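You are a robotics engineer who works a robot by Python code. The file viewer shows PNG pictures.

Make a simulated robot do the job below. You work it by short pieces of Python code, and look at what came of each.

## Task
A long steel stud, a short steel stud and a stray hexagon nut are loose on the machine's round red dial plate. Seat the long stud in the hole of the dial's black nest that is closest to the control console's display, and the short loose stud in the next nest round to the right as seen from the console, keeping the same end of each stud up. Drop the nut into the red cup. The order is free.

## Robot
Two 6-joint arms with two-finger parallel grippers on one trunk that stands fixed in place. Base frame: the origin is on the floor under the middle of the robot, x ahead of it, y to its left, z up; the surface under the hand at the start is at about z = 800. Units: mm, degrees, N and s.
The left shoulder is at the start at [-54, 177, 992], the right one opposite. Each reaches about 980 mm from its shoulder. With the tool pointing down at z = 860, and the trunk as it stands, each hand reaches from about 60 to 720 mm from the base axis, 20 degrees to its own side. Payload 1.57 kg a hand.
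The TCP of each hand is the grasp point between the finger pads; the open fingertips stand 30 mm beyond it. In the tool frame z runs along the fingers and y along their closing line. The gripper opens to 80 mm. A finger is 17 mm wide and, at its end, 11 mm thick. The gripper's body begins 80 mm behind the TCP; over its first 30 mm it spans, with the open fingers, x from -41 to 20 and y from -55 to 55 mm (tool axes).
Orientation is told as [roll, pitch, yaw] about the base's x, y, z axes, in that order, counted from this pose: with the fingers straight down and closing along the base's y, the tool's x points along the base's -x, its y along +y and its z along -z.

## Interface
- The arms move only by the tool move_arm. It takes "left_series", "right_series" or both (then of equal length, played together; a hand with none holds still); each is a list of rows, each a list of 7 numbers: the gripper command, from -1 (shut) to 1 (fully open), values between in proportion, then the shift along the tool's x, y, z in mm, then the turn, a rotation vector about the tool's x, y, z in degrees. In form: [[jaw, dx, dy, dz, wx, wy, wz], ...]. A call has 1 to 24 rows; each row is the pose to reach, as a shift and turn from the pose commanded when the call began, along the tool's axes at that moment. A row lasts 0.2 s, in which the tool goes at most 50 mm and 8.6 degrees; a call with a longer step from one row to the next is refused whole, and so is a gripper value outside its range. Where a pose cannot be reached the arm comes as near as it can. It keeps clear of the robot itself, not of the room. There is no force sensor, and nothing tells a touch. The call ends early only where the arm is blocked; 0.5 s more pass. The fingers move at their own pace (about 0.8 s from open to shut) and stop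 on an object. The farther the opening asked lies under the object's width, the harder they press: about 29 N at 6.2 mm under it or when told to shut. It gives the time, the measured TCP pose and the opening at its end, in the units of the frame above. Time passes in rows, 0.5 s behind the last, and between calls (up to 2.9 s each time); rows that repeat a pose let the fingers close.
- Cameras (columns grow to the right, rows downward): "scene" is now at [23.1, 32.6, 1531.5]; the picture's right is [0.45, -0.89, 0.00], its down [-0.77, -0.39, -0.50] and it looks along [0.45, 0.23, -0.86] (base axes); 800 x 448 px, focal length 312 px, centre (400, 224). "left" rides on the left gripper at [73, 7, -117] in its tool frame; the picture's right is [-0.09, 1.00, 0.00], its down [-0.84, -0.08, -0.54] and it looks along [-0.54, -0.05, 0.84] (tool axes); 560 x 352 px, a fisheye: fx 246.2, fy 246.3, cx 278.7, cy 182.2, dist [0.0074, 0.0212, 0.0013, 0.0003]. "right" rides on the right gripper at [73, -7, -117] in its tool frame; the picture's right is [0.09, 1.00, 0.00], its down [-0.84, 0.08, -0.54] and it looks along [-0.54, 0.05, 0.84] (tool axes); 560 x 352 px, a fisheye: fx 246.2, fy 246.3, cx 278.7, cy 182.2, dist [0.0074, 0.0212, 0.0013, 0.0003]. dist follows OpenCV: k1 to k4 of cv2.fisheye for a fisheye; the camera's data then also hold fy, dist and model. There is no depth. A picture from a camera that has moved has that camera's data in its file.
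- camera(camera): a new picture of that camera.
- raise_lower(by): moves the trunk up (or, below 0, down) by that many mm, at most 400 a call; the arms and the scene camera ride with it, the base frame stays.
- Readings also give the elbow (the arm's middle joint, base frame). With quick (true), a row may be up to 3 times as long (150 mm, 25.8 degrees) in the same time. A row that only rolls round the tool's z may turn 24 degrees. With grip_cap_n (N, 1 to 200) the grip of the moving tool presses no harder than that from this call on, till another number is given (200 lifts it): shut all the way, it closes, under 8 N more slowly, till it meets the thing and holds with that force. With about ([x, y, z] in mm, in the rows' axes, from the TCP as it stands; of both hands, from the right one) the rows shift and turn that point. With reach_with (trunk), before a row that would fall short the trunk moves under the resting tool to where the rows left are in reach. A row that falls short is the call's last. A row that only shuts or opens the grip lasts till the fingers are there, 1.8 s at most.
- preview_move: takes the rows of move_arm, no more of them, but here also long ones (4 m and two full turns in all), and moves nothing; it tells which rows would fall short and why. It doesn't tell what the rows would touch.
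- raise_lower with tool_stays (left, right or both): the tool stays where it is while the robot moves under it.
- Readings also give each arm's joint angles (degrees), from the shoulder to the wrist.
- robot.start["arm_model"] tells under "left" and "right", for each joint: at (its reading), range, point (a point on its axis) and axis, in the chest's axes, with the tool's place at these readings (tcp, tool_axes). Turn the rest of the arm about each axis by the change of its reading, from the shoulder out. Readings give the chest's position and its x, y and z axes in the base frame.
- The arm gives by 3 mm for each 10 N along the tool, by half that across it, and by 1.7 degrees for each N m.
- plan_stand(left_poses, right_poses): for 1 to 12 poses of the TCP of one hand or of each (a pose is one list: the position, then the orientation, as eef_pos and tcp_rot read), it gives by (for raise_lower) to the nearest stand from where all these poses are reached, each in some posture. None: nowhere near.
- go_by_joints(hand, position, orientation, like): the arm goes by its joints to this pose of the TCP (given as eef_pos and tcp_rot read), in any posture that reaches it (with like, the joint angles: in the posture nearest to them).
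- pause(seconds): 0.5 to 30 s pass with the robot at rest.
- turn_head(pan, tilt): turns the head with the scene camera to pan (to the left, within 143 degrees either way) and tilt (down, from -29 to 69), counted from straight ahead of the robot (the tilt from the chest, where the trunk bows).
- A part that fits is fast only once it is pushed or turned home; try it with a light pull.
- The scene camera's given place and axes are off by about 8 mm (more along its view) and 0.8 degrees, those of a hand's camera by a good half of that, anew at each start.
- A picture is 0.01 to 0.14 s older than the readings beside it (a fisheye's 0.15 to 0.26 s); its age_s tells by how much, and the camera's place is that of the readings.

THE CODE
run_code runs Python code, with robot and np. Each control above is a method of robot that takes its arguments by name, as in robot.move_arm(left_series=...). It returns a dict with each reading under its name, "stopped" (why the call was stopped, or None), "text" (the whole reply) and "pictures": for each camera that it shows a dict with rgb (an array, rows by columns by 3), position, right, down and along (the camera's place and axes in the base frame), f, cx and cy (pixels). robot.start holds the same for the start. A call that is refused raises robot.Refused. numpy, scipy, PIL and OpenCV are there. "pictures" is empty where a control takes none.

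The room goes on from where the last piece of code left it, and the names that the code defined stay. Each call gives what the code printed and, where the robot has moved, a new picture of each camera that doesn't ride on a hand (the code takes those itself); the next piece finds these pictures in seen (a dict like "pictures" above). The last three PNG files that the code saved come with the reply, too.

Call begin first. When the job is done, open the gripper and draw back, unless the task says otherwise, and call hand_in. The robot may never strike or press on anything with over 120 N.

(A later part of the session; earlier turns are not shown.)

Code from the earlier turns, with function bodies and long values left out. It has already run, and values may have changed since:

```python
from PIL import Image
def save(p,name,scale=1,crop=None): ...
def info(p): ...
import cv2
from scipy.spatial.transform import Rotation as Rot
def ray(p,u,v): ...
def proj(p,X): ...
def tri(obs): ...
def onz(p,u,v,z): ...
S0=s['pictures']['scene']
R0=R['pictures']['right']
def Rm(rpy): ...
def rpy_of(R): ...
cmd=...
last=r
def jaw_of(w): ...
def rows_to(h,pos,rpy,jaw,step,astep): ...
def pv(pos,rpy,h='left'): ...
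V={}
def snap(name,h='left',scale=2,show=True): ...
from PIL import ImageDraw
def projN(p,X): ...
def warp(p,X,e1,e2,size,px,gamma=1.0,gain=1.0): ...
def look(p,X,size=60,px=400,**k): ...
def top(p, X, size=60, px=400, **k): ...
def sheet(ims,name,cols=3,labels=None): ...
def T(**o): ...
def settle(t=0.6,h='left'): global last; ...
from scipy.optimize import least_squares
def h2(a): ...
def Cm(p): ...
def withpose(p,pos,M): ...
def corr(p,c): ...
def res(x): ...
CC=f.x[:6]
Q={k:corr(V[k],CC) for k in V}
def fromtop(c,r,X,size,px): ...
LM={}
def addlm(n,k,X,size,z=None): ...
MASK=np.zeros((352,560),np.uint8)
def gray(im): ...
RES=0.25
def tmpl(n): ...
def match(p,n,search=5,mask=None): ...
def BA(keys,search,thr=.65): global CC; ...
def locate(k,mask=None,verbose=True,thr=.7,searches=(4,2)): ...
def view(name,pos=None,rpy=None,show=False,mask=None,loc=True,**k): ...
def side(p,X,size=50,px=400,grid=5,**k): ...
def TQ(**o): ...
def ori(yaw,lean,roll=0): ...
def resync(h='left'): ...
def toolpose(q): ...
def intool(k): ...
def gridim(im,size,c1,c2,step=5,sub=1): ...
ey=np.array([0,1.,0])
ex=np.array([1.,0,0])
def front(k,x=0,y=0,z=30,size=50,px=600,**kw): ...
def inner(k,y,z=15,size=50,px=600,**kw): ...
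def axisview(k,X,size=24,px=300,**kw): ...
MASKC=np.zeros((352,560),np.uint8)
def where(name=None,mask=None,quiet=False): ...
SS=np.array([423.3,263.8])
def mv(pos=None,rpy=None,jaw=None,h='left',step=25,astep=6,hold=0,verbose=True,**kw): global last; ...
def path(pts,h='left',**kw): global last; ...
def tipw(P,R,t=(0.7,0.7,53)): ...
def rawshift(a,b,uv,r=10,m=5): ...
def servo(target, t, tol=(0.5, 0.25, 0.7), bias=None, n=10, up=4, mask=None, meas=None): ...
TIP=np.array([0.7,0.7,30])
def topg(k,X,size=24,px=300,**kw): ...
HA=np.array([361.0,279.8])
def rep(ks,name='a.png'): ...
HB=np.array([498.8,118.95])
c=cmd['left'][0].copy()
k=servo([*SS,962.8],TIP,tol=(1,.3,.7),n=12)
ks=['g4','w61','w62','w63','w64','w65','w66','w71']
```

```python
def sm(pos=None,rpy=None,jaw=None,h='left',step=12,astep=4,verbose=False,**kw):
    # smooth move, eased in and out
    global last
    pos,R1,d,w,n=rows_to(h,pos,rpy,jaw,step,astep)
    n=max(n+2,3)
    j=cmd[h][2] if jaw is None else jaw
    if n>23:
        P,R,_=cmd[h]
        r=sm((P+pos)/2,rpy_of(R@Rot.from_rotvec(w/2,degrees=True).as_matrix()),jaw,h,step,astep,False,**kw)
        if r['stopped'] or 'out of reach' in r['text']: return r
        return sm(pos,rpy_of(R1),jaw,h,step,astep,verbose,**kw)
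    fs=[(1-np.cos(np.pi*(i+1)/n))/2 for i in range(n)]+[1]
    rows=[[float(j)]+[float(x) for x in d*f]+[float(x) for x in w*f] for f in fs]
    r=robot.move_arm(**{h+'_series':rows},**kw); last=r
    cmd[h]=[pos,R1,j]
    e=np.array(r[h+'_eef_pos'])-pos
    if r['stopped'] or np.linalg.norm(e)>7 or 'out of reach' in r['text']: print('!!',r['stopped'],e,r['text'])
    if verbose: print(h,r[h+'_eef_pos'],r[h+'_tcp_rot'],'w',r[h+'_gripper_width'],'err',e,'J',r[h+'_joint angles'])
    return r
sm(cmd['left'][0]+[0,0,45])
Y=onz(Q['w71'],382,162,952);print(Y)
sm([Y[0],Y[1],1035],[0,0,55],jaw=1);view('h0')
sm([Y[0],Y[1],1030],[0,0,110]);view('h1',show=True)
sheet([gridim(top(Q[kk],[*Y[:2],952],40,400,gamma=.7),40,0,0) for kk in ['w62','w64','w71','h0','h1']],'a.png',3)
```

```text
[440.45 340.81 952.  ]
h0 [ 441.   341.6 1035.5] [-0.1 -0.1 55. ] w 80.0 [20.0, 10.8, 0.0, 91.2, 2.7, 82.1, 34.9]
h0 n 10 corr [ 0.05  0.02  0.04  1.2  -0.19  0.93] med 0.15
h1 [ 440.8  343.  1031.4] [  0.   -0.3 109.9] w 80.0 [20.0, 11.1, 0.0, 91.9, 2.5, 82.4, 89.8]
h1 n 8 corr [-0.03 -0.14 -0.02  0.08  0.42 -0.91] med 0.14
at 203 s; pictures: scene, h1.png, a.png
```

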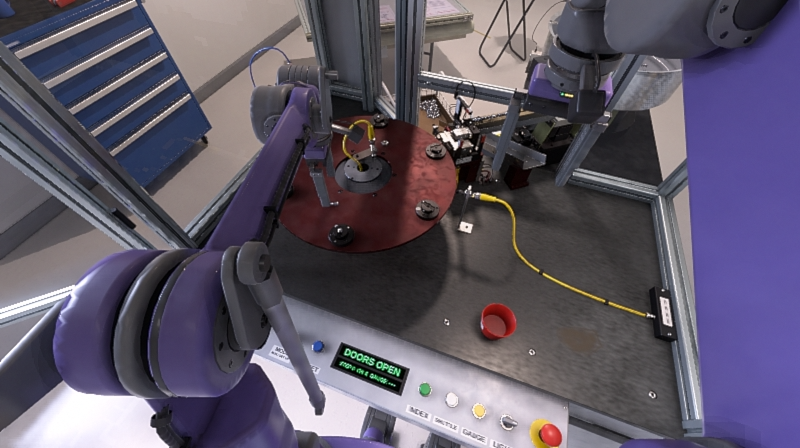

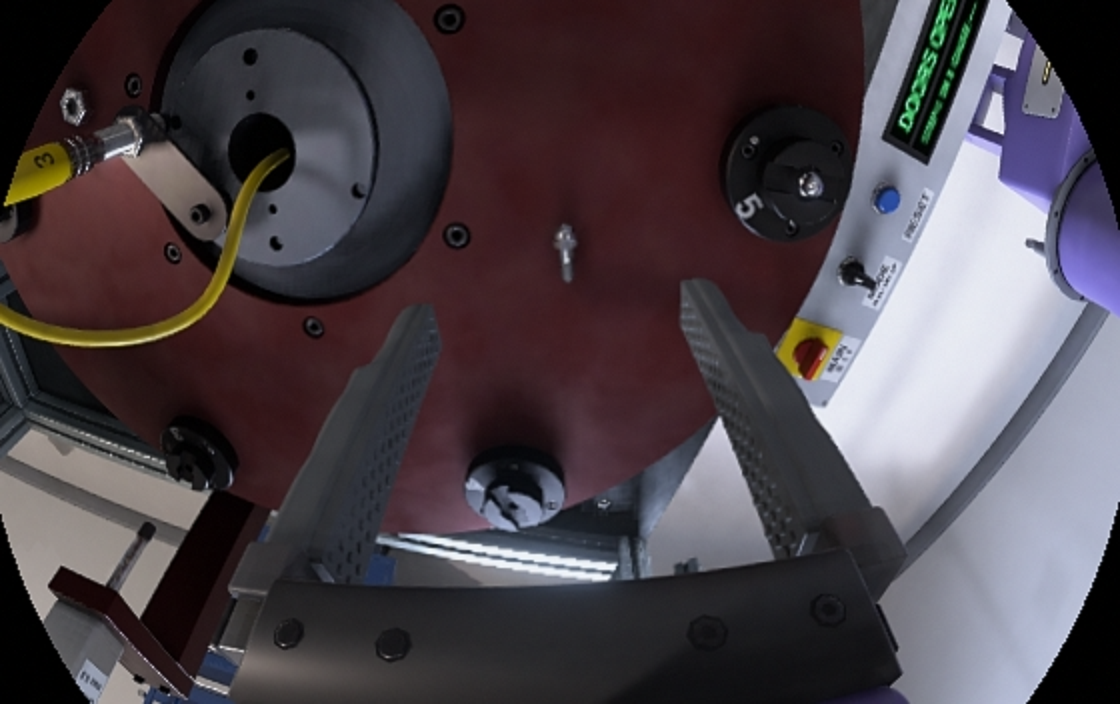

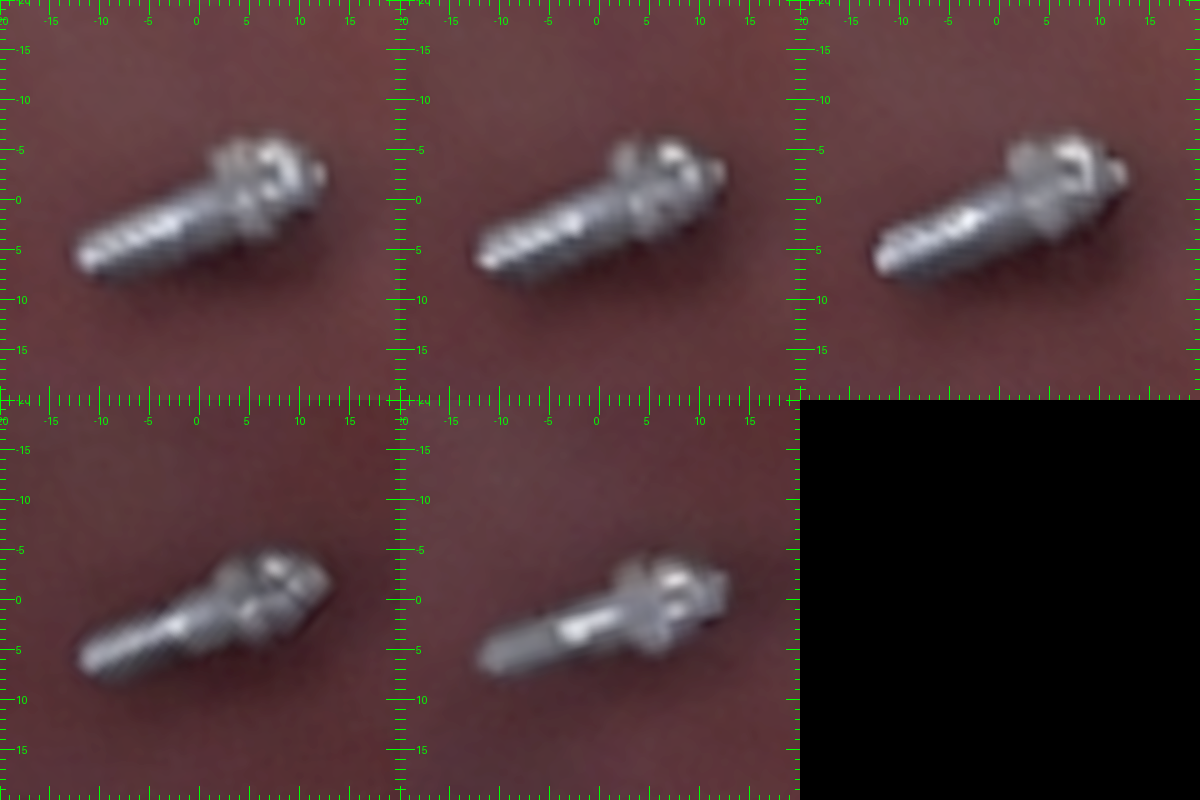

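```python
print(robot.start['arm_model']['left']['range'])
for yaw in [40,55,70,85]:
    o=ori(yaw,85);R=Rm(o)
    for z in [975,1040]:
        P=np.array([*HB,z+8])-27*R[:,2]
        print(yaw,z,P,pv(P,o)[:260])
print(pv([330,-300,1250],[0,0,0],'right'))
p=robot.turn_head(pan=-25,tilt=45)
```

```text
[[-129.0, 129.0], [-52.0, 84.0], [0.0, 0.0], [28.0, 167.0], [-164.0, 164.0], [-115.0, 115.0], [-172.0, 172.0]]
40 975 [478.2  101.66 985.35] every row is in reach
40 1040 [ 478.2   101.66 1050.35] every row is in reach
55 975 [483.37  96.92 985.35] every row is in reach
55 1040 [ 483.37   96.92 1050.35] every row is in reach
70 975 [489.6   93.67 985.35] every row is in reach
70 1040 [ 489.6    93.67 1050.35] left hand would fall short: row 1 (row 1: the arm would meet the other arm; short by 107.0 mm and 39.0 degrees; another posture of the arm reaches the last pose; with reach_with the robot looks for a place from which the rows are in reach)
85 975 [496.46  92.16 985.35] every row is in reach
85 1040 [ 496.46   92.16 1050.35] left hand would fall short: row 1 (row 1: the arm would meet the other arm; short by 113.0 mm and 38.0 degrees; another posture of the arm reaches the last pose; with reach_with the robot looks for a place from which the rows are in reach)
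every row is in reach
at 204 s; pictures: scene
```

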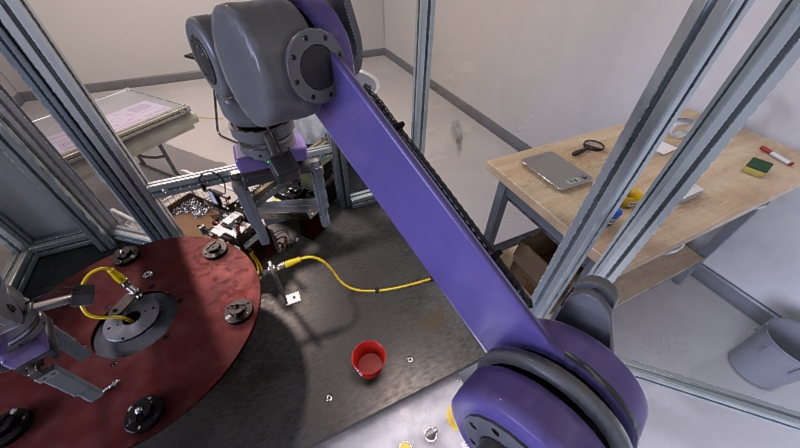

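```python
for uv in [(198,60),(265,440),(232,67)]: print(onz(R0,uv[0]/2,uv[1]/2,800))
for uv in [(693,420),(700,200)]: print(onz(S0,*uv,800))
print('cup rim',TQ(v3=h2((207,171)),v1=h2((140,193)),c7=(88,101),c2=(236,242),c1=(141,200)))
print('cup bottom',onz(R0,505/2,78/2,798))
```

```text
[ 297.34 -489.1   800.  ]
[ 897.32 -501.61  800.  ]
[ 312.8  -436.77  800.  ]
[ 263.38 -498.9   800.  ]
[ 857.98 -500.49  800.  ]
cup rim (array([ 335.84, -118.57,  833.66]), [1.76, 4.34, 4.58, 2.9, 2.66])
cup bottom [ 339.55 -101.76  798.  ]
at 204 s; pictures: none, as the robot has not moved
```

```python
sm([400,-290,1260],[0,0,0],h='right',step=25,verbose=True)
robot.turn_head(pan=8,tilt=58)
sm([440,300,1090],[0,0,90],step=20)
sm([480,110,1090],[0,0,70],step=20)
sm([489.6,93.7,1070],ori(70,45),verbose=True)
print(pv([489.6,93.7,1050],ori(70,85)))
view('i0',show=True)
```

```text
right [399.7, -289.5, 1261.7] [0.0, 0.0, 0.0] w 80.1 err [-0.3  0.5  1.7] J [16.4, 10.0, 0.0, 48.3, 2.3, 82.2, -16.6]
left [492.2, 95.7, 1071.1] [0.1, -45.1, 70.1] w 80.0 err [2.6 2.  1.1] J [-26.5, 15.7, 0.0, 95.2, -48.3, 89.8, 100.0]
every row is in reach
i0 [ 492.1   95.8 1071.1] [  0.1 -45.1  70.1] w 80.0 [-26.5, 15.7, 0.0, 95.2, -48.2, 89.8, 100.0]
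no landmarks
at 217 s; pictures: scene, i0.png
```

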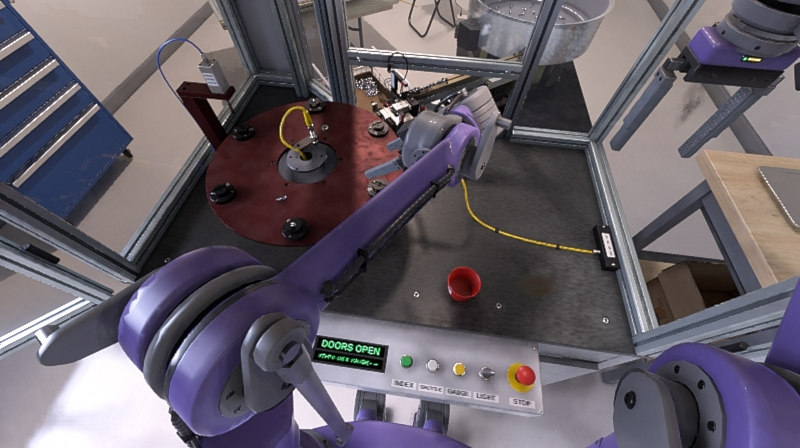

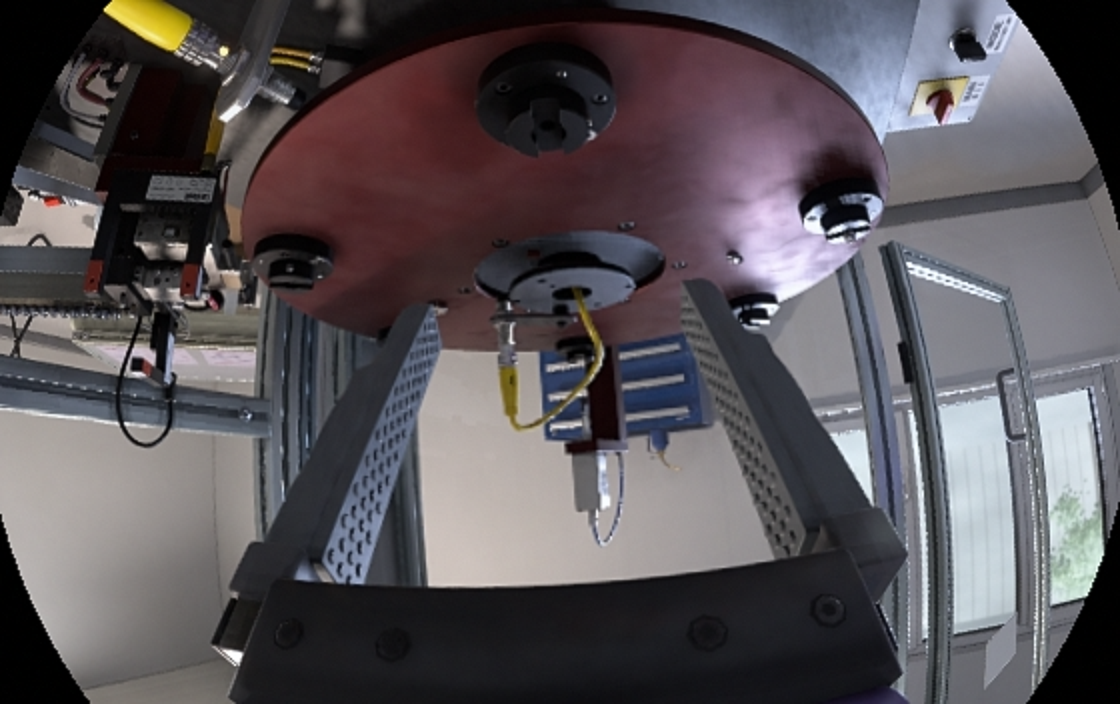

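```python
sm([480,110,1090],[0,0,70],astep=5)
sm([480,110,1090],[0,0,-20],astep=5)
sm([480,110,1090],[0,0,-110],astep=5,verbose=True)
sm([489.6,93.7,1070],ori(-110,-45),verbose=True)
print(pv([489.6,93.7,1050],ori(-110,-85)))
view('i1',show=True)
```

```text
left [480.8, 112.9, 1089.1] [-0.2, 0.1, -109.6] w 80.0 err [ 0.8  2.9 -0.9] J [-7.6, 13.0, 0.0, 79.8, -1.2, 82.0, -102.0]
left [490.5, 95.8, 1070.7] [0.2, 45.0, -109.7] w 80.0 err [0.9 2.1 0.7] J [-26.7, 15.4, 0.0, 95.4, -48.4, 89.8, -79.8]
every row is in reach
i1 [ 490.4   95.9 1070.6] [   0.2   45.  -109.7] w 80.0 [-26.7, 15.5, 0.0, 95.4, -48.3, 89.8, -79.8]
i1 n 12 corr [-0.16 -0.09 -0.23  0.25 -0.4  -1.01] med 0.17
at 232 s; pictures: scene, i1.png
```

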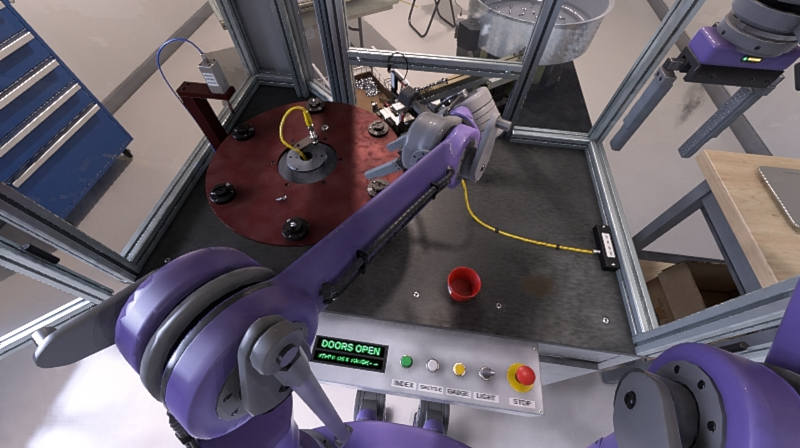

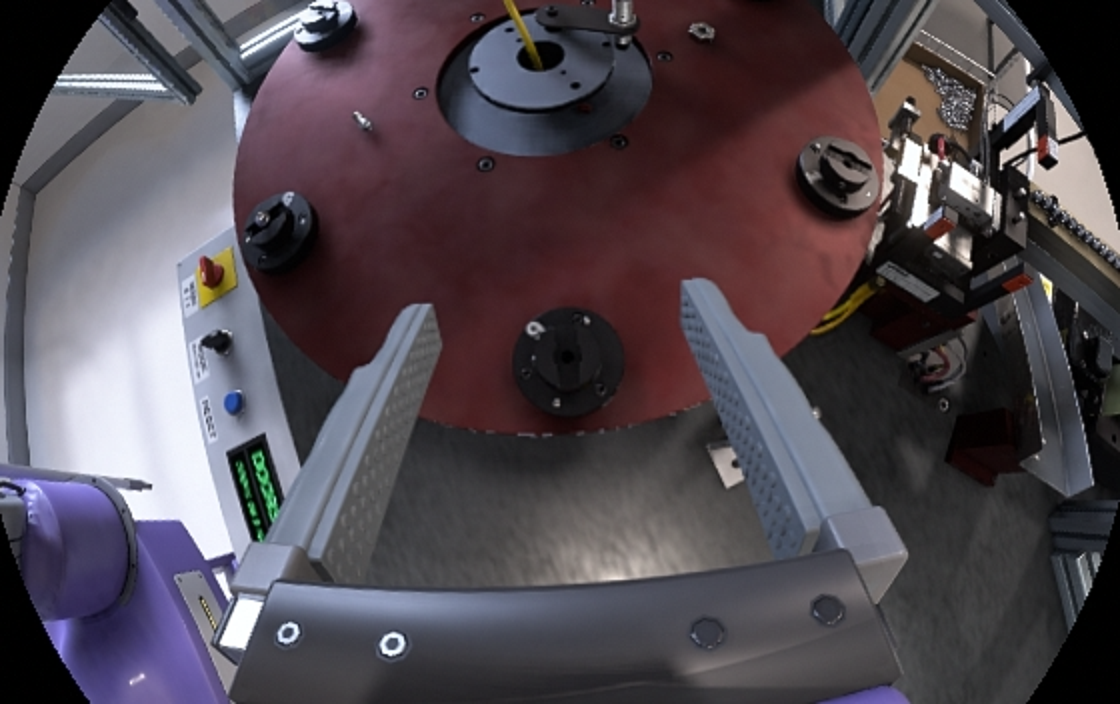

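```python
OH=ori(-110,-85)
sm([488.5,91.5,1050],OH,verbose=True);view('i2')
sm([488.5,91.5,1020]);view('i3')
sheet([V[kk]['rgb'] for kk in ['i2','i3']],'a.png',2)
```

```text
left [489.1, 92.3, 1051.4] [-0.6, 85.4, -110.6] w 80.0 err [0.6 0.8 1.4] J [-32.6, 28.6, 0.0, 120.2, -88.1, 102.2, -82.0]
i2 [ 489.1   92.3 1051.5] [  -0.8   85.2 -110.8] w 80.0 [-32.6, 28.6, 0.0, 120.1, -88.1, 102.2, -82.0]
i2 n 1 corr [-0.08 -0.04 -0.04  1.01 -1.49 -0.43] med 0.05
i3 [ 489.5   92.9 1021.1] [  -0.8   85.2 -110.9] w 80.0 [-32.2, 31.8, 0.0, 124.5, -88.1, 101.8, -82.0]
i3 n 1 corr [-0.04 -0.01 -0.02  0.34 -0.54 -0.33] med 0.03
at 237 s; pictures: scene, a.png
```

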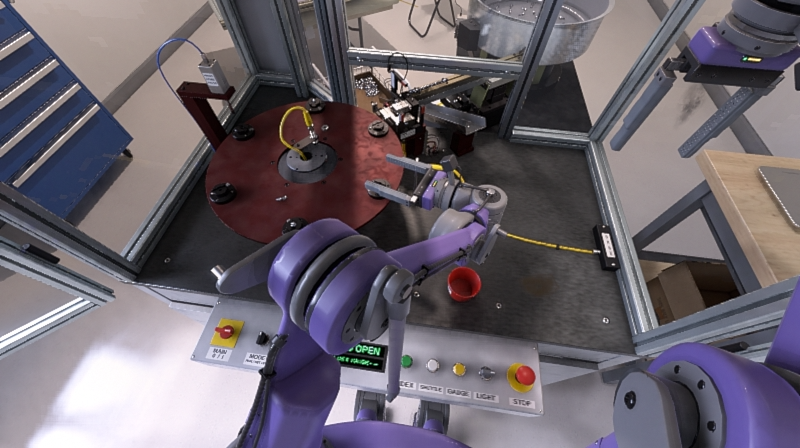

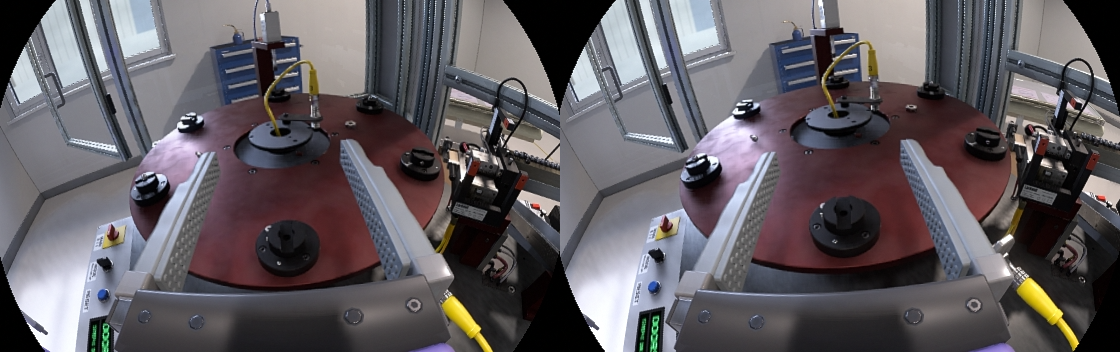

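```python
sm([488.5,91.5,1005]);view('i4',loc=False)
sm([488.5,91.5,995]);view('i5',show=True,loc=False)
sm([470,98,1005]);view('i6',loc=False)
sm([478,63,1005]);view('i7',loc=False)
sm([500,87,1012]);view('i8',loc=False)
sm([488.5,91.5,1040])
sheet([topg(kk,[*HB,969.2],size=70,px=400,gamma=.45,gain=1.3) for kk in ['i2','i3','i4','i5','i6','i7']],'a.png',3)
```

```text
i4 [ 489.3   94.8 1004.5] [  -0.8   85.2 -110.8] w 80.0 [-32.2, 33.4, 0.0, 126.7, -88.1, 101.8, -82.0]
i5 [491.   94.4 994.1] [  -0.8   85.2 -110.8] w 80.0 [-32.1, 34.8, 0.0, 128.1, -88.1, 101.7, -82.0]
i6 [ 471.2   98.8 1005. ] [  -0.8   85.4 -110.6] w 80.0 [-32.7, 31.2, 0.0, 129.0, -88.1, 102.3, -82.0]
i7 [ 479.    65.5 1006. ] [  -0.8   85.4 -110.6] w 80.0 [-35.2, 34.4, 0.0, 126.1, -88.0, 104.7, -81.9]
i8 [ 502.9   89.4 1013.3] [  -0.8   85.4 -110.6] w 80.0 [-31.9, 34.0, 0.0, 124.1, -88.1, 101.5, -82.0]
at 248 s; pictures: scene, i5.png, a.png
```

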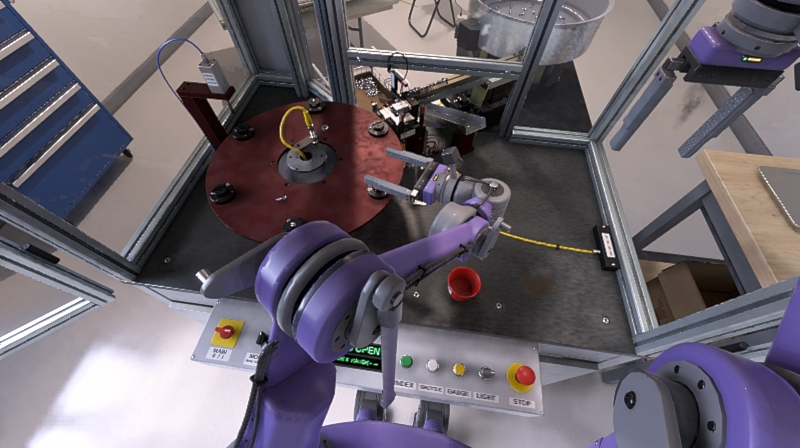

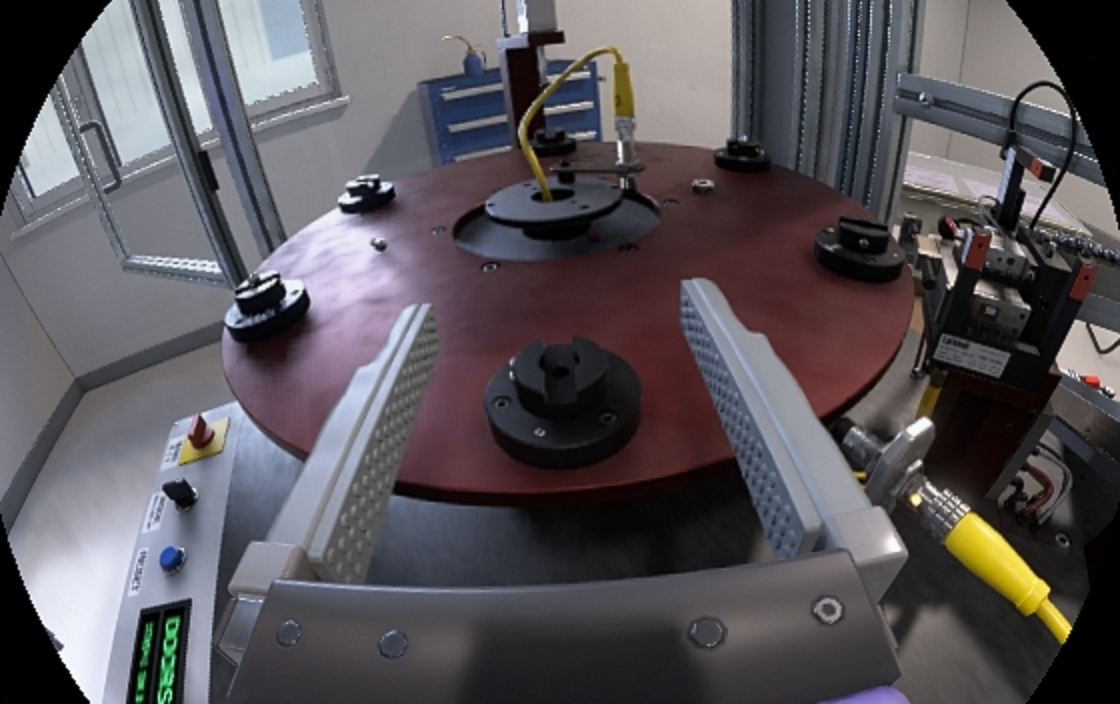

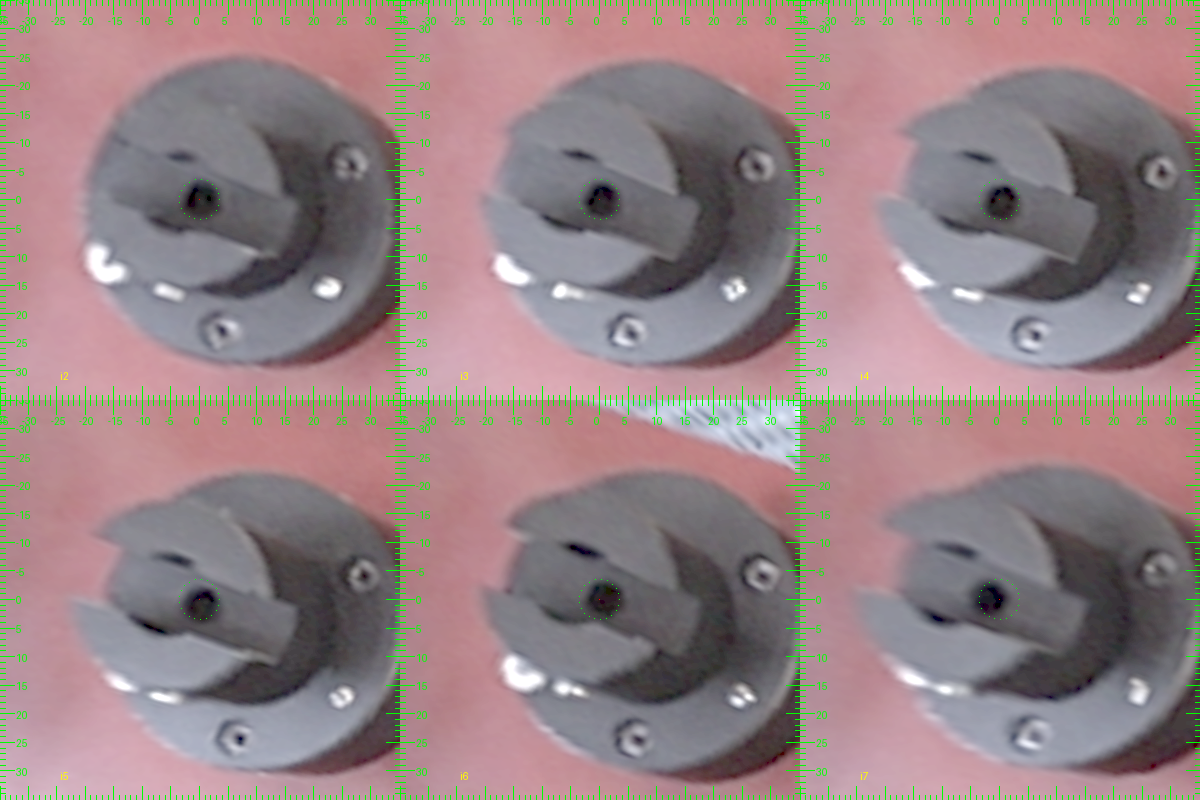

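```python
from scipy.sparse import lil_matrix
def g8(k): 
    return (255*(cv2.cvtColor(V[k]['rgb'],cv2.COLOR_RGB2GRAY)/255.)**.6).astype(np.uint8)
yy,xx=np.mgrid[:352,:560];INF=(np.hypot(xx-279,yy-182)<272)&(yy>8)&(yy<343)&(xx>8)&(xx<551)
MO=cv2.dilate(MASK,np.ones((15,15),np.uint8));MC=cv2.dilate(MASKC,np.ones((15,15),np.uint8))
REF='i4'
p0=cv2.goodFeaturesToTrack(g8(REF),260,0.01,7,mask=(INF&(MO==0)).astype(np.uint8),blockSize=5).reshape(-1,2)
def klt(a,b,pa,guess=None,win=13):
    A,B=g8(a),g8(b);pa=pa.astype(np.float32).reshape(-1,1,2)
    kw=dict(winSize=(win,win),maxLevel=2 if guess is None else 1,criteria=(3,50,0.002))
    g=pa.copy() if guess is None else guess.astype(np.float32).reshape(-1,1,2).copy()
    pb,st,er=cv2.calcOpticalFlowPyrLK(A,B,pa,g,flags=cv2.OPTFLOW_USE_INITIAL_FLOW,**kw)
    pc,st2,_=cv2.calcOpticalFlowPyrLK(B,A,pb,pa.copy(),flags=cv2.OPTFLOW_USE_INITIAL_FLOW,**kw)
    pb=pb.reshape(-1,2);ok=(st.ravel()>0)&(st2.ravel()>0)&(np.linalg.norm((pc-pa).reshape(-1,2),axis=1)<.25)&(er.ravel()<12)
    ok&=(pb[:,0]>8)&(pb[:,0]<551)&(pb[:,1]>8)&(pb[:,1]<343)
    return pb,ok
IK=['i4','i2','i3','i5','i6','i7','i8']
for k in IK: Q[k]=corr(V[k],CC)
tr={REF:(p0,np.ones(len(p0),bool))}
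rays=np.array([ray(Q[REF],*u)[1] for u in p0]);C0=Q[REF]['position']
dep=np.where(rays[:,2]<-.2,np.clip((955-C0[2])/np.minimum(rays[:,2],-.01),100,600),600)
for it in range(2):
    for k in IK[1:]:
        pb,ok=klt(REF,k,p0,projN(Q[k],C0+rays*dep[:,None]))
        ok&=MO[np.clip(pb[:,1].astype(int),0,351),np.clip(pb[:,0].astype(int),0,559)]==0
        tr[k]=(pb,ok)
    for i in range(len(p0)):
        ob=[(Q[k],tr[k][0][i]) for k in IK[1:] if tr[k][1][i]]
        if len(ob)>=2:
            ds=1/np.linspace(1/8000,1/90,400);X=C0+rays[i]*ds[:,None]
            e=sum(np.minimum(np.linalg.norm(projN(q,X)-u,axis=1),4) for q,u in ob);dep[i]=ds[e.argmin()]
good=np.sum([tr[k][1] for k in IK[1:]],0)>=3;print(good.sum())
# hole centre in each view
def holepix(k,X,sr=4):
    px=int((10+2*sr)/.1);im=gray(top(Q[k],X,px*.1,px,gamma=.6));g=(np.arange(100)-49.5)*.1
    t=cv2.GaussianBlur((np.hypot(g[None],g[:,None])>3.2).astype(np.float32),(0,0),6)[8:-8,8:-8]
    c=cv2.matchTemplate(im,t,cv2.TM_CCOEFF_NORMED);i,j=np.unravel_index(c.argmax(),c.shape);m=(c.shape[0]-1)/2
    return projN(Q[k],np.array(X)+[-(i-m)*.1,-(j-m)*.1,0]),c.max()
hp={k:holepix(k,[*HB,969.2])[0] for k in IK+['g1','g2','g3','g4','c5','i1']}
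print('hole from top views',tri([(Q[k],*hp[k]) for k in ['g1','g2','g3','g4','c5','i1']]))
print('hole from level views',tri([(Q[k],*hp[k]) for k in IK]))
hA={k:holepix(k,[*HA,969.2])[0] for k in ['w31','w32','v4','v5','c0','c9','v1']};print(tri([(Q[k],*hA[k]) for k in hA]))
```

```text
158
hole from top views (array([498.82, 118.97, 968.74]), [0.06, 0.07, 0.04, 0.07, 0.09, 0.15])
hole from level views (array([497.73, 118.4 , 969.98]), [0.53, 1.63, 0.34, 0.57, 1.15, 0.87, 1.0])
(array([360.92, 279.75, 968.58]), [0.13, 0.09, 0.05, 0.15, 0.06, 0.12, 0.18])
at 248 s; pictures: none, as the robot has not moved
```

```python
HB3=np.array([498.82,118.97,968.7]);HB=HB3[:2]
import inspect
def match2(p,n,search=4):
    l=LM[n];X=l['X'];px=int(l['size']/RES);m=int(search/RES)
    u=projN(p,X)
    if MO[int(u[1]),int(u[0])]: return None
    im=gray(top(p,X,(px+2*m)*RES,px+2*m,gamma=.6));c=cv2.matchTemplate(im,tmpl(n),cv2.TM_CCOEFF_NORMED)
    i,j=np.unravel_index(c.argmax(),c.shape)
    if min(i,j)==0 or max(i,j)==2*m or c.max()<.6: return None
    return projN(p,X+np.array([-(i-m)*RES,-(j-m)*RES,0]))
anch={k:[(HB3,hp[k],.15)]+[(LM[n]['X'],m,.4) for n in ['scr0','scr5','scr1','Bs1','Bd'] for m in [match2(Q[k],n)] if m is not None] for k in IK}
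print({k:len(a) for k,a in anch.items()})
gi=np.where(good)[0];N=len(gi);K=len(IK);Q0={k:corr(V[k],CC) for k in IK}
camrays=rays[gi]@Cm(Q0[REF])
def pert(q,e): return withpose(q,q['position']+e[3:],Rot.from_rotvec(e[:3],degrees=True).as_matrix()@Cm(q))
def pts_of(x):
    q=pert(Q0[REF],x[:6]);return q['position']+(camrays@Cm(q).T)*(1000/x[6*K:])[:,None]
def res(x):
    X=pts_of(x);o=[]
    for ki,k in enumerate(IK):
        e=x[6*ki:6*ki+6];q=pert(Q0[k],e)
        if k!=REF: o.append(((projN(q,X)-tr[k][0][gi])*tr[k][1][gi][:,None]/.2).ravel())
        for A,u,sg in anch[k]: o.append((projN(q,A)-u)/sg)
        o+=[e[:3]/.2,e[3:]/.9]
    return np.concatenate(o)
f=least_squares(res,np.r_[np.zeros(6*K),1000/dep[gi]],loss='cauchy',max_nfev=60,bounds=(np.r_[-np.inf*np.ones(6*K),.05*np.ones(N)],np.inf))
for ki,k in enumerate(IK):
    Q[k]=pert(Q0[k],f.x[6*ki:6*ki+6]);print(k,f.x[6*ki:6*ki+6],[np.round(projN(Q[k],A)-u,2).tolist() for A,u,_ in anch[k]])
FX=pts_of(f.x);E=np.array([np.where(tr[k][1][gi],np.linalg.norm(projN(Q[k],FX)-tr[k][0][gi],axis=1),np.nan) for k in IK[1:]])
keep=np.nanmean(E,0)<.35;print(keep.sum(),np.nanmedian(E));FX=FX[keep];FU=p0[gi][keep]
def locateH(k,verbose=False):
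    q0=corr(V[k],CC);q=q0
    ref=min(['i2','i3','i4','i5'],key=lambda r:np.linalg.norm(Q[r]['position']-q0['position']))
    pa=projN(Q[ref],FX)
    for it in range(2):
        pb,ok=klt(ref,k,pa,projN(q,FX))
        ix=lambda p:(np.clip(p[:,1].astype(int),0,351),np.clip(p[:,0].astype(int),0,559))
        ok&=(MC[ix(pb)]==0)&(MO[ix(pa)]==0)&INF[ix(pa)]
        f=least_squares(lambda e:np.r_[((projN(pert(q0,e),FX[ok])-pb[ok])/.15).ravel(),e[:3]/.3,e[3:]/1.5],np.zeros(6),loss='cauchy');q=pert(q0,f.x)
    if verbose: print(k,ref,ok.sum(),f.x,np.median(np.abs(f.fun))*.15)
    return q
for k in ['i6','i7','i8']:
    q=locateH(k,True);print(onz(q,*hp[k],968.7)-HB3,q['position']-Q[k]['position'])
I=Image.fromarray(V[REF]['rgb']).resize((1120,704));d=ImageDraw.Draw(I)
for u,X in zip(FU,FX): d.text(tuple(u*2),'%d'%(np.linalg.norm(X-C0)/10),fill=(0,255,0))
I.save('a.png')
```

```text
{'i4': 2, 'i2': 2, 'i3': 3, 'i5': 2, 'i6': 2, 'i7': 2, 'i8': 3}
i4 [ 0.01  0.    0.03  0.53 -0.53  0.27] [[-0.03, -0.05], [-0.04, 0.0]]
i2 [-0.12 -0.05 -0.21  0.72 -1.06 -0.68] [[0.12, 0.07], [0.16, 0.12]]
i3 [-0.05 -0.07 -0.08  0.38  0.11 -1.  ] [[0.05, -0.05], [0.01, 0.26], [-0.32, 0.22]]
i5 [-0.   -0.04 -0.04  0.93  0.01 -0.27] [[-0.01, -0.12], [-0.05, 0.01]]
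i6 [-0.08  0.02 -0.07 -0.11  0.78  0.09] [[-0.07, 0.07], [-0.42, -0.15]]
i7 [-0.13  0.07  0.    0.32 -1.   -0.38] [[0.15, 0.03], [-0.28, -0.02]]
i8 [-0.03 -0.04 -0.02  1.28 -0.4   0.77] [[0.06, -0.04], [-0.23, 0.24], [0.18, 0.37]]
116 0.18715353142183366
i6 i4 71 [-0.07  0.03 -0.07 -0.02  0.75  0.11] 0.10699750071702853
[0.15 0.05 0.  ] [ 0.1  -0.03  0.01]
i7 i4 68 [-0.14  0.07  0.01  0.36 -0.95 -0.38] 0.09651729727897874
[-0.07  0.1   0.  ] [ 0.04  0.05 -0.  ]
i8 i3 104 [-0.04 -0.06 -0.03  1.06 -0.34  0.78] 0.0988119637725049
[-0.2  -0.01  0.  ] [-0.21  0.06  0.  ]
at 248 s; pictures: a.png
```

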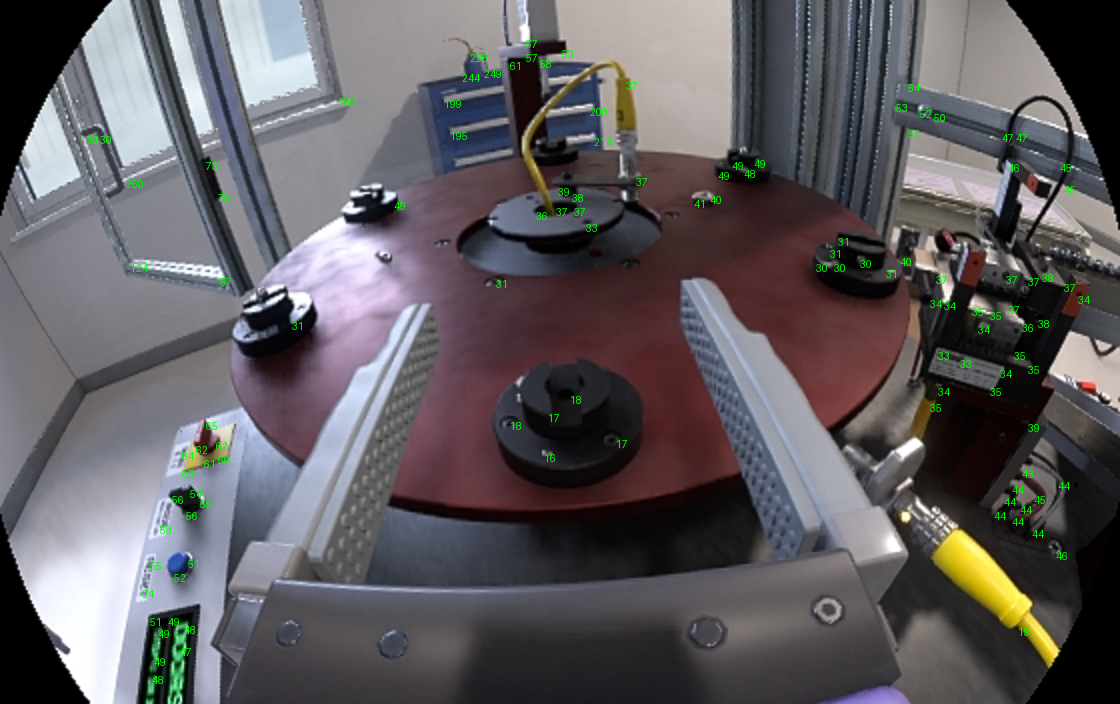

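```python
sm([485,100,1085],ori(-110,-45),astep=5)
sm([480,120,1090],[0,0,-110],astep=5)
sm([460,220,1090],[0,0,0],astep=6)
sm([440,338,1060],[0,0,106],astep=6,verbose=True)
sm([439,338,1010],jaw=jaw_of(40));view('j0',mask=MASK|MASKC)
sm([425,385,1010]);view('j1',mask=MASK|MASKC)
sheet([gridim(top(Q[kk],[440.45,340.81,952.6],36,600,gamma=.7),36,0,0) for kk in ['j0','j1','h1','w71']],'a.png',2)
```

```text
left [440.3, 339.7, 1060.9] [0.0, -0.1, 106.3] w 80.0 err [0.3 1.7 0.9] J [19.9, 10.3, 0.0, 86.8, 2.7, 82.4, 86.2]
j0 [ 439.7  339.3 1011. ] [  0.   -0.1 106.3] w 40.0 [19.6, 11.5, 0.0, 95.4, 2.7, 82.3, 86.5]
j0 n 8 corr [-0.11 -0.11  0.03  0.74  0.5  -1.24] med 0.15
j1 [ 426.4  386.2 1010.7] [  0.   -0.1 106.3] w 40.0 [25.4, 12.3, 0.0, 95.6, 3.4, 82.6, 80.7]
j1 n 6 corr [ 0.05 -0.05 -0.01  0.42  1.64  0.07] med 0.21
at 266 s; pictures: scene, a.png
```

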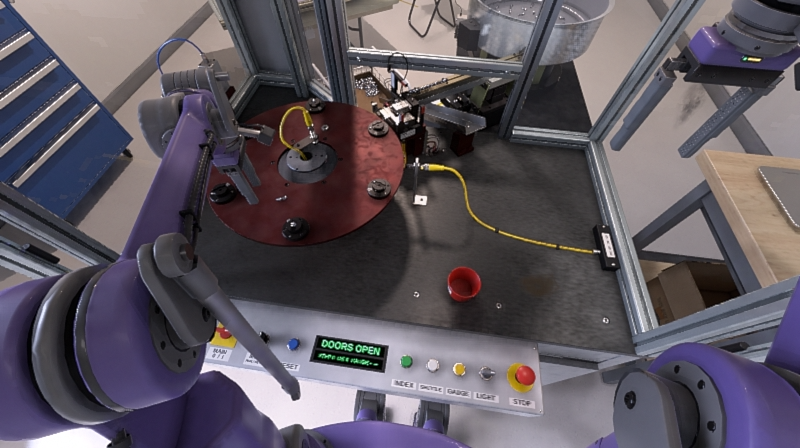

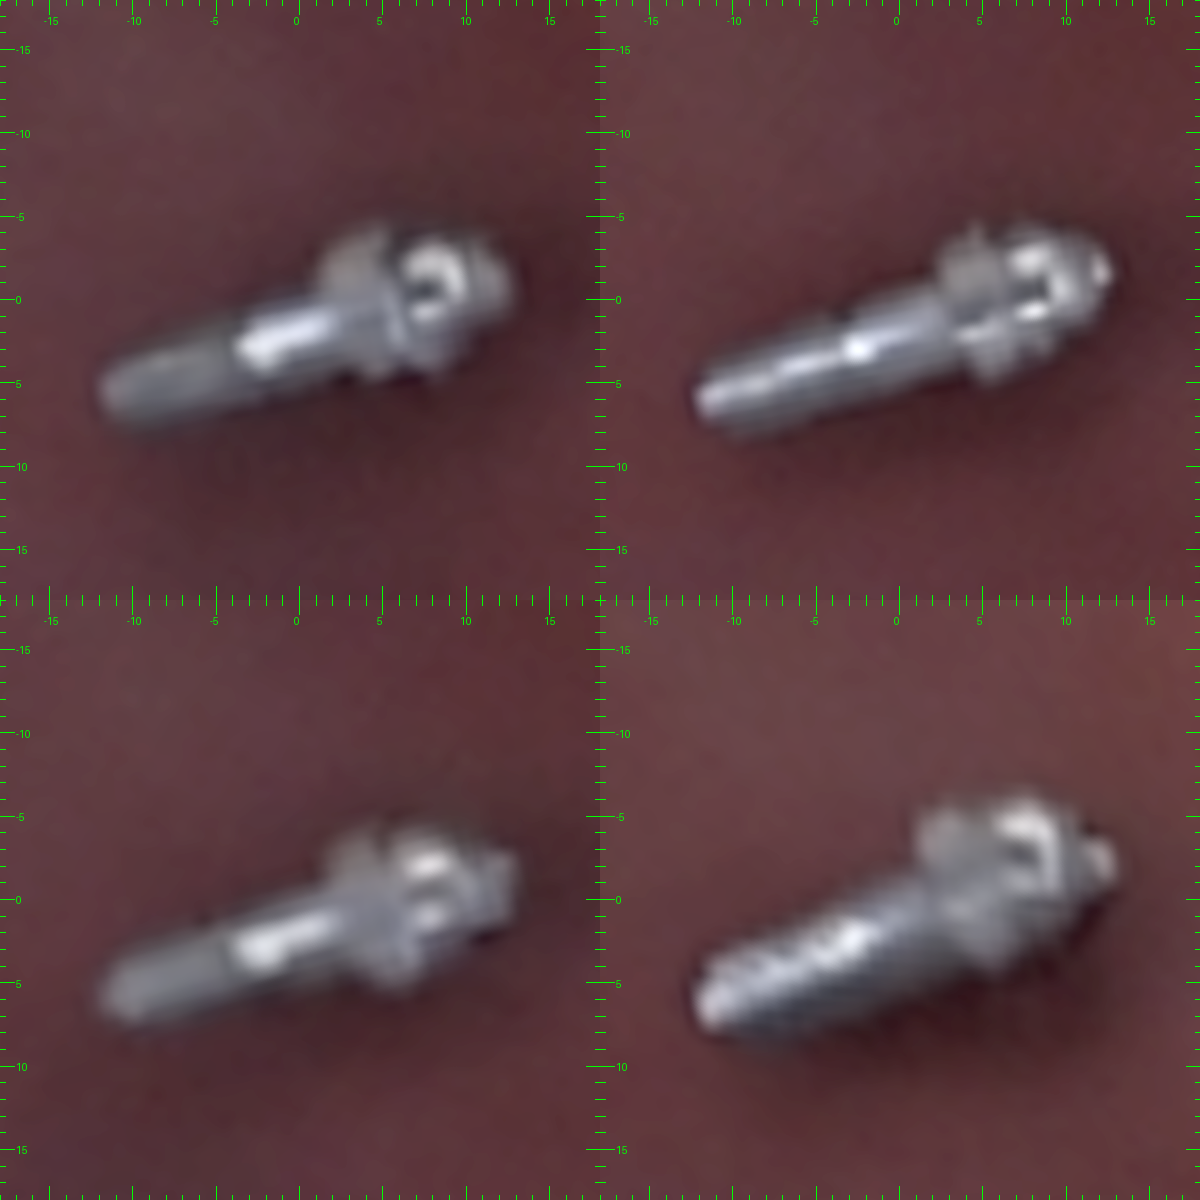

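```python
def servo(target,t,tol=(.5,.25,.7),n=10,up=3,mask=None,wh=None,axes=None):
    target=np.array(target,float);bs=[];axes=np.eye(3) if axes is None else axes
    for i in range(n+1):
        P,Rv,k=(wh or where)(quiet=True,mask=mask);X=P+Rv@np.array(t);e=axes@(X-target)
        print(k,'at',X,'err',e,rpy_of(Rv))
        if (np.abs(e)<=tol).all() or i==n: return k
        bs.append(X-cmd['left'][0]);b=np.mean(bs[-4:],0);c=target-b
        if np.linalg.norm(c-cmd['left'][0])>3: sm(c,step=4)
        else: path([c+[0,0,up/2],c+[0,0,up],c+[0,0,up*.6],c+[0,0,up*.25],c,c])
COL=np.array([440.1,336.3]);GT=np.array([-4.2,.7,30])
AX=Rot.from_euler('z',108,degrees=True).as_matrix().T
sm([440.6,331,1010],[0,0.1,107.7],jaw=jaw_of(24))
k=servo([*COL,968],GT,tol=(1,.8,1.5),n=4,axes=AX)
rep([k]);
```

```text
w72 at [439.11 338.06 981.16] err [ 1.98  0.4  13.16] [ -0.05  -0.17 107.89]
w73 at [440.31 335.16 966.84] err [-1.15  0.15 -1.16] [  0.01  -0.08 107.88]
w74 at [441.17 337.26 967.74] err [ 0.58 -1.31 -0.26] [ -0.07  -0.15 107.87]
w75 at [440.63 336.45 967.35] err [-0.02 -0.55 -0.65] [ -0.04  -0.14 107.88]
at 274 s; pictures: scene, a.png
```

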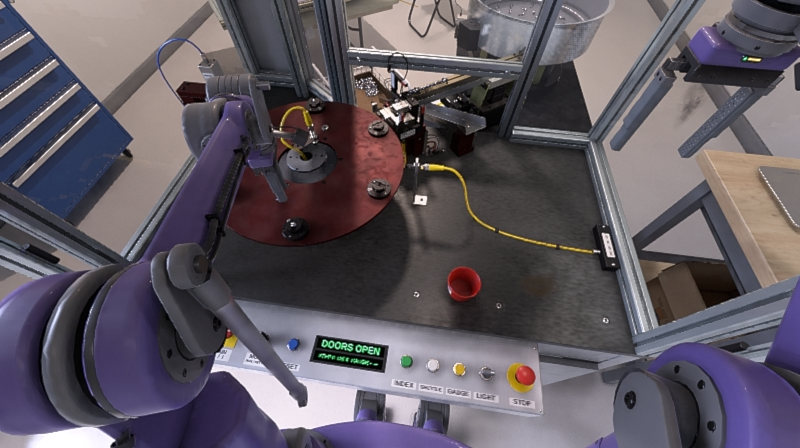

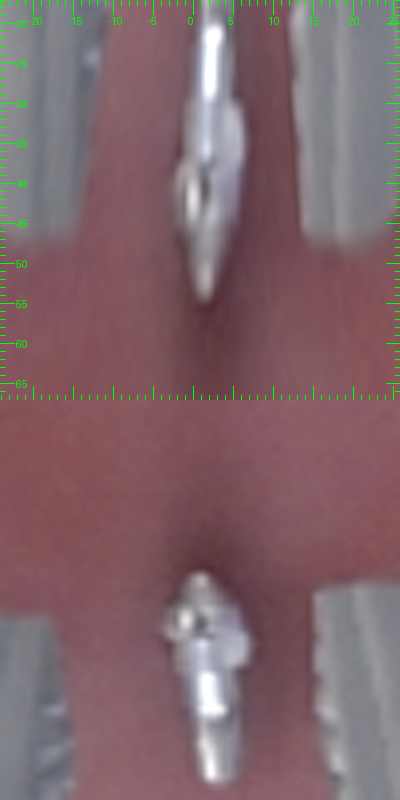

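```python
def plan_view(k,z=26,x=-6,size=40,px=500,**kw): return gridim(warp(intool(k),[x,0.7,z],ey,-ex,size,px,**kw),size,0.7,-x)
sm(cmd['left'][0]+[-.4,-.1,-16],step=3)
k=servo([*COL,950.1],GT,tol=(.7,.3,.45),n=10,axes=AX)
P,R=toolpose(Q[k]);print('collar in tool',R.T@(np.array([*COL,953.8])-P),'tip',R.T@(np.array([434.35,352.8,952])-P))
sheet([plan_view(k,26.3,gamma=.7)],'a.png',1)
```

```text
w76 at [440.73 336.57 951.8 ] err [ 0.07 -0.68  1.7 ] [ -0.01  -0.11 107.89]
w77 at [440.16 336.03 950.72] err [-0.28  0.02  0.62] [  0.03  -0.08 107.89]
w78 at [439.19 335.93 950.34] err [-0.07  0.98  0.24] [ -0.    -0.12 107.87]
w79 at [440.64 336.18 949.93] err [-0.28 -0.48 -0.17] [ -0.02  -0.13 107.88]
w80 at [440.37 337.24 949.23] err [ 0.81 -0.55 -0.87] [ -0.05  -0.11 107.88]
w81 at [439.57 336.07 949.69] err [-0.06  0.57 -0.41] [ -0.01  -0.12 107.88]
w82 at [439.57 336.07 950.04] err [-0.05  0.58 -0.06] [ -0.01  -0.1  107.88]
w83 at [440.16 336.79 949.28] err [ 0.45 -0.21 -0.82] [ -0.02  -0.1  107.88]
w84 at [440.26 335.77 950.38] err [-0.55  0.01  0.28] [  0.    -0.09 107.88]
collar in tool [-4.75  0.69 26.58] tip [-22.22   1.09  28.41]
at 291 s; pictures: scene, a.png
```

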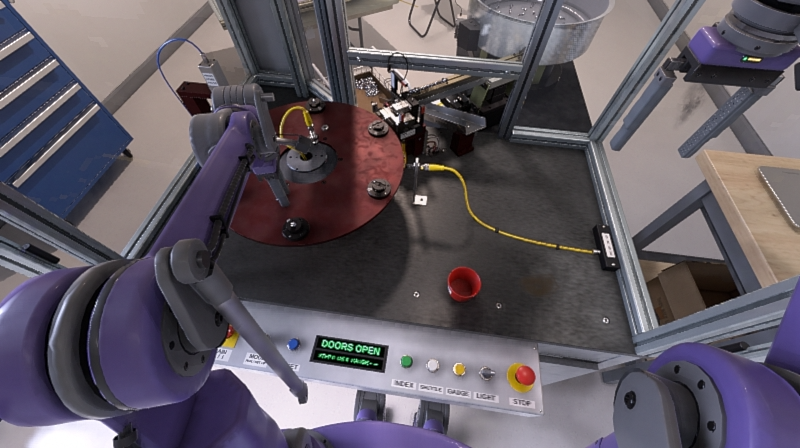

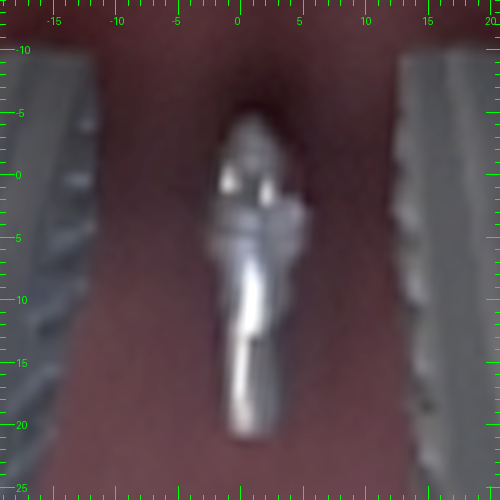

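```python
kp=k
mv(jaw=jaw_of(14),verbose=False);P,R,k0=where()
mv(jaw=-1,grip_cap_n=7,hold=2,verbose=False);P,R,k1=where()
mv(jaw=-1,grip_cap_n=22,hold=2,verbose=False);P,R,k2=where()
for kk in [kp,k0,k1,k2]:
    P,R=toolpose(Q[kk]);print('collar',R.T@(np.array([*COL,953.8])-P),'tip',R.T@(np.array([434.35,352.8,952])-P))
sheet([plan_view(kk,26.6,px=400,gamma=.7) for kk in [k0,k1,k2]],'a.png',3)
```

```text
w85 cmd [440.47 329.04 980.24] read [441.6 329.7 980.5] [ -0.1  -0.2 108. ] vis [442.22 331.93 980.38] [ -0.    -0.09 107.88] w 14.1
w86 cmd [440.47 329.04 980.24] read [441.6 329.8 980.5] [ -0.1  -0.2 108. ] vis [442.22 331.93 980.36] [ -0.    -0.09 107.88] w 8.5
w87 cmd [440.47 329.04 980.24] read [441.6 329.8 980.5] [ -0.1  -0.2 108. ] vis [442.26 331.9  980.24] [ -0.04  -0.13 107.91] w 7.8
collar [-4.75  0.69 26.58] tip [-22.22   1.09  28.41]
collar [-4.77  0.68 26.59] tip [-22.23   1.08  28.42]
collar [-4.76  0.68 26.57] tip [-22.23   1.08  28.4 ]
collar [-4.79  0.72 26.45] tip [-22.25   1.12  28.29]
at 295 s; pictures: scene, a.png
```

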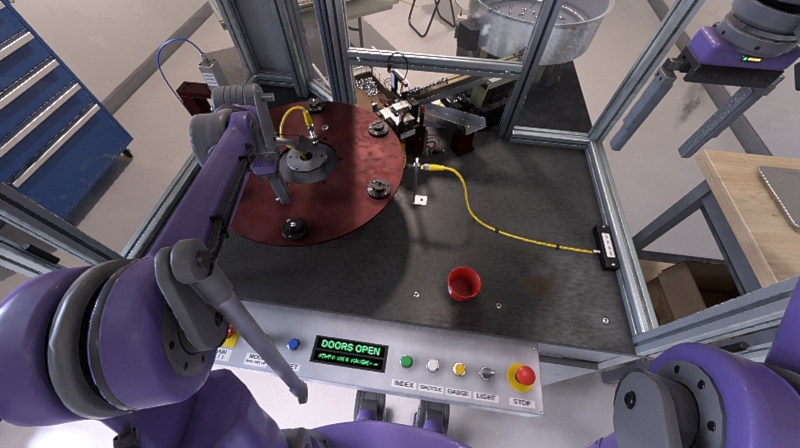

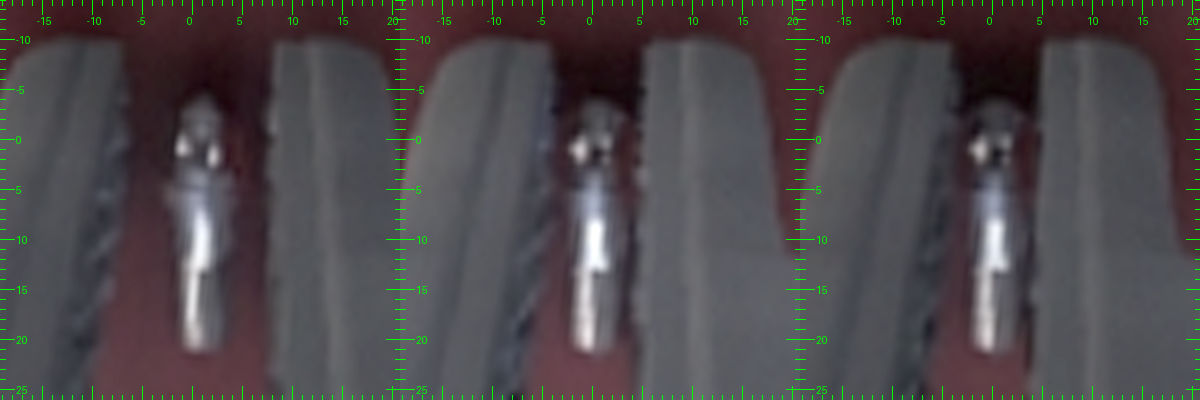

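```python
sm(cmd['left'][0]+[0,0,50],step=6);P,R,k3=where()
sheet([plan_view(kk,26.6,px=500,gamma=.7) for kk in [k2,k3]],'a.png',2)
```

```text
w88 cmd [ 440.47  329.04 1030.24] read [ 441.5  330.1 1030.6] [ -0.1  -0.2 108. ] vis [ 442.27  332.49 1029.96] [ -0.07  -0.13 107.89] w 7.8
at 298 s; pictures: scene, a.png
```

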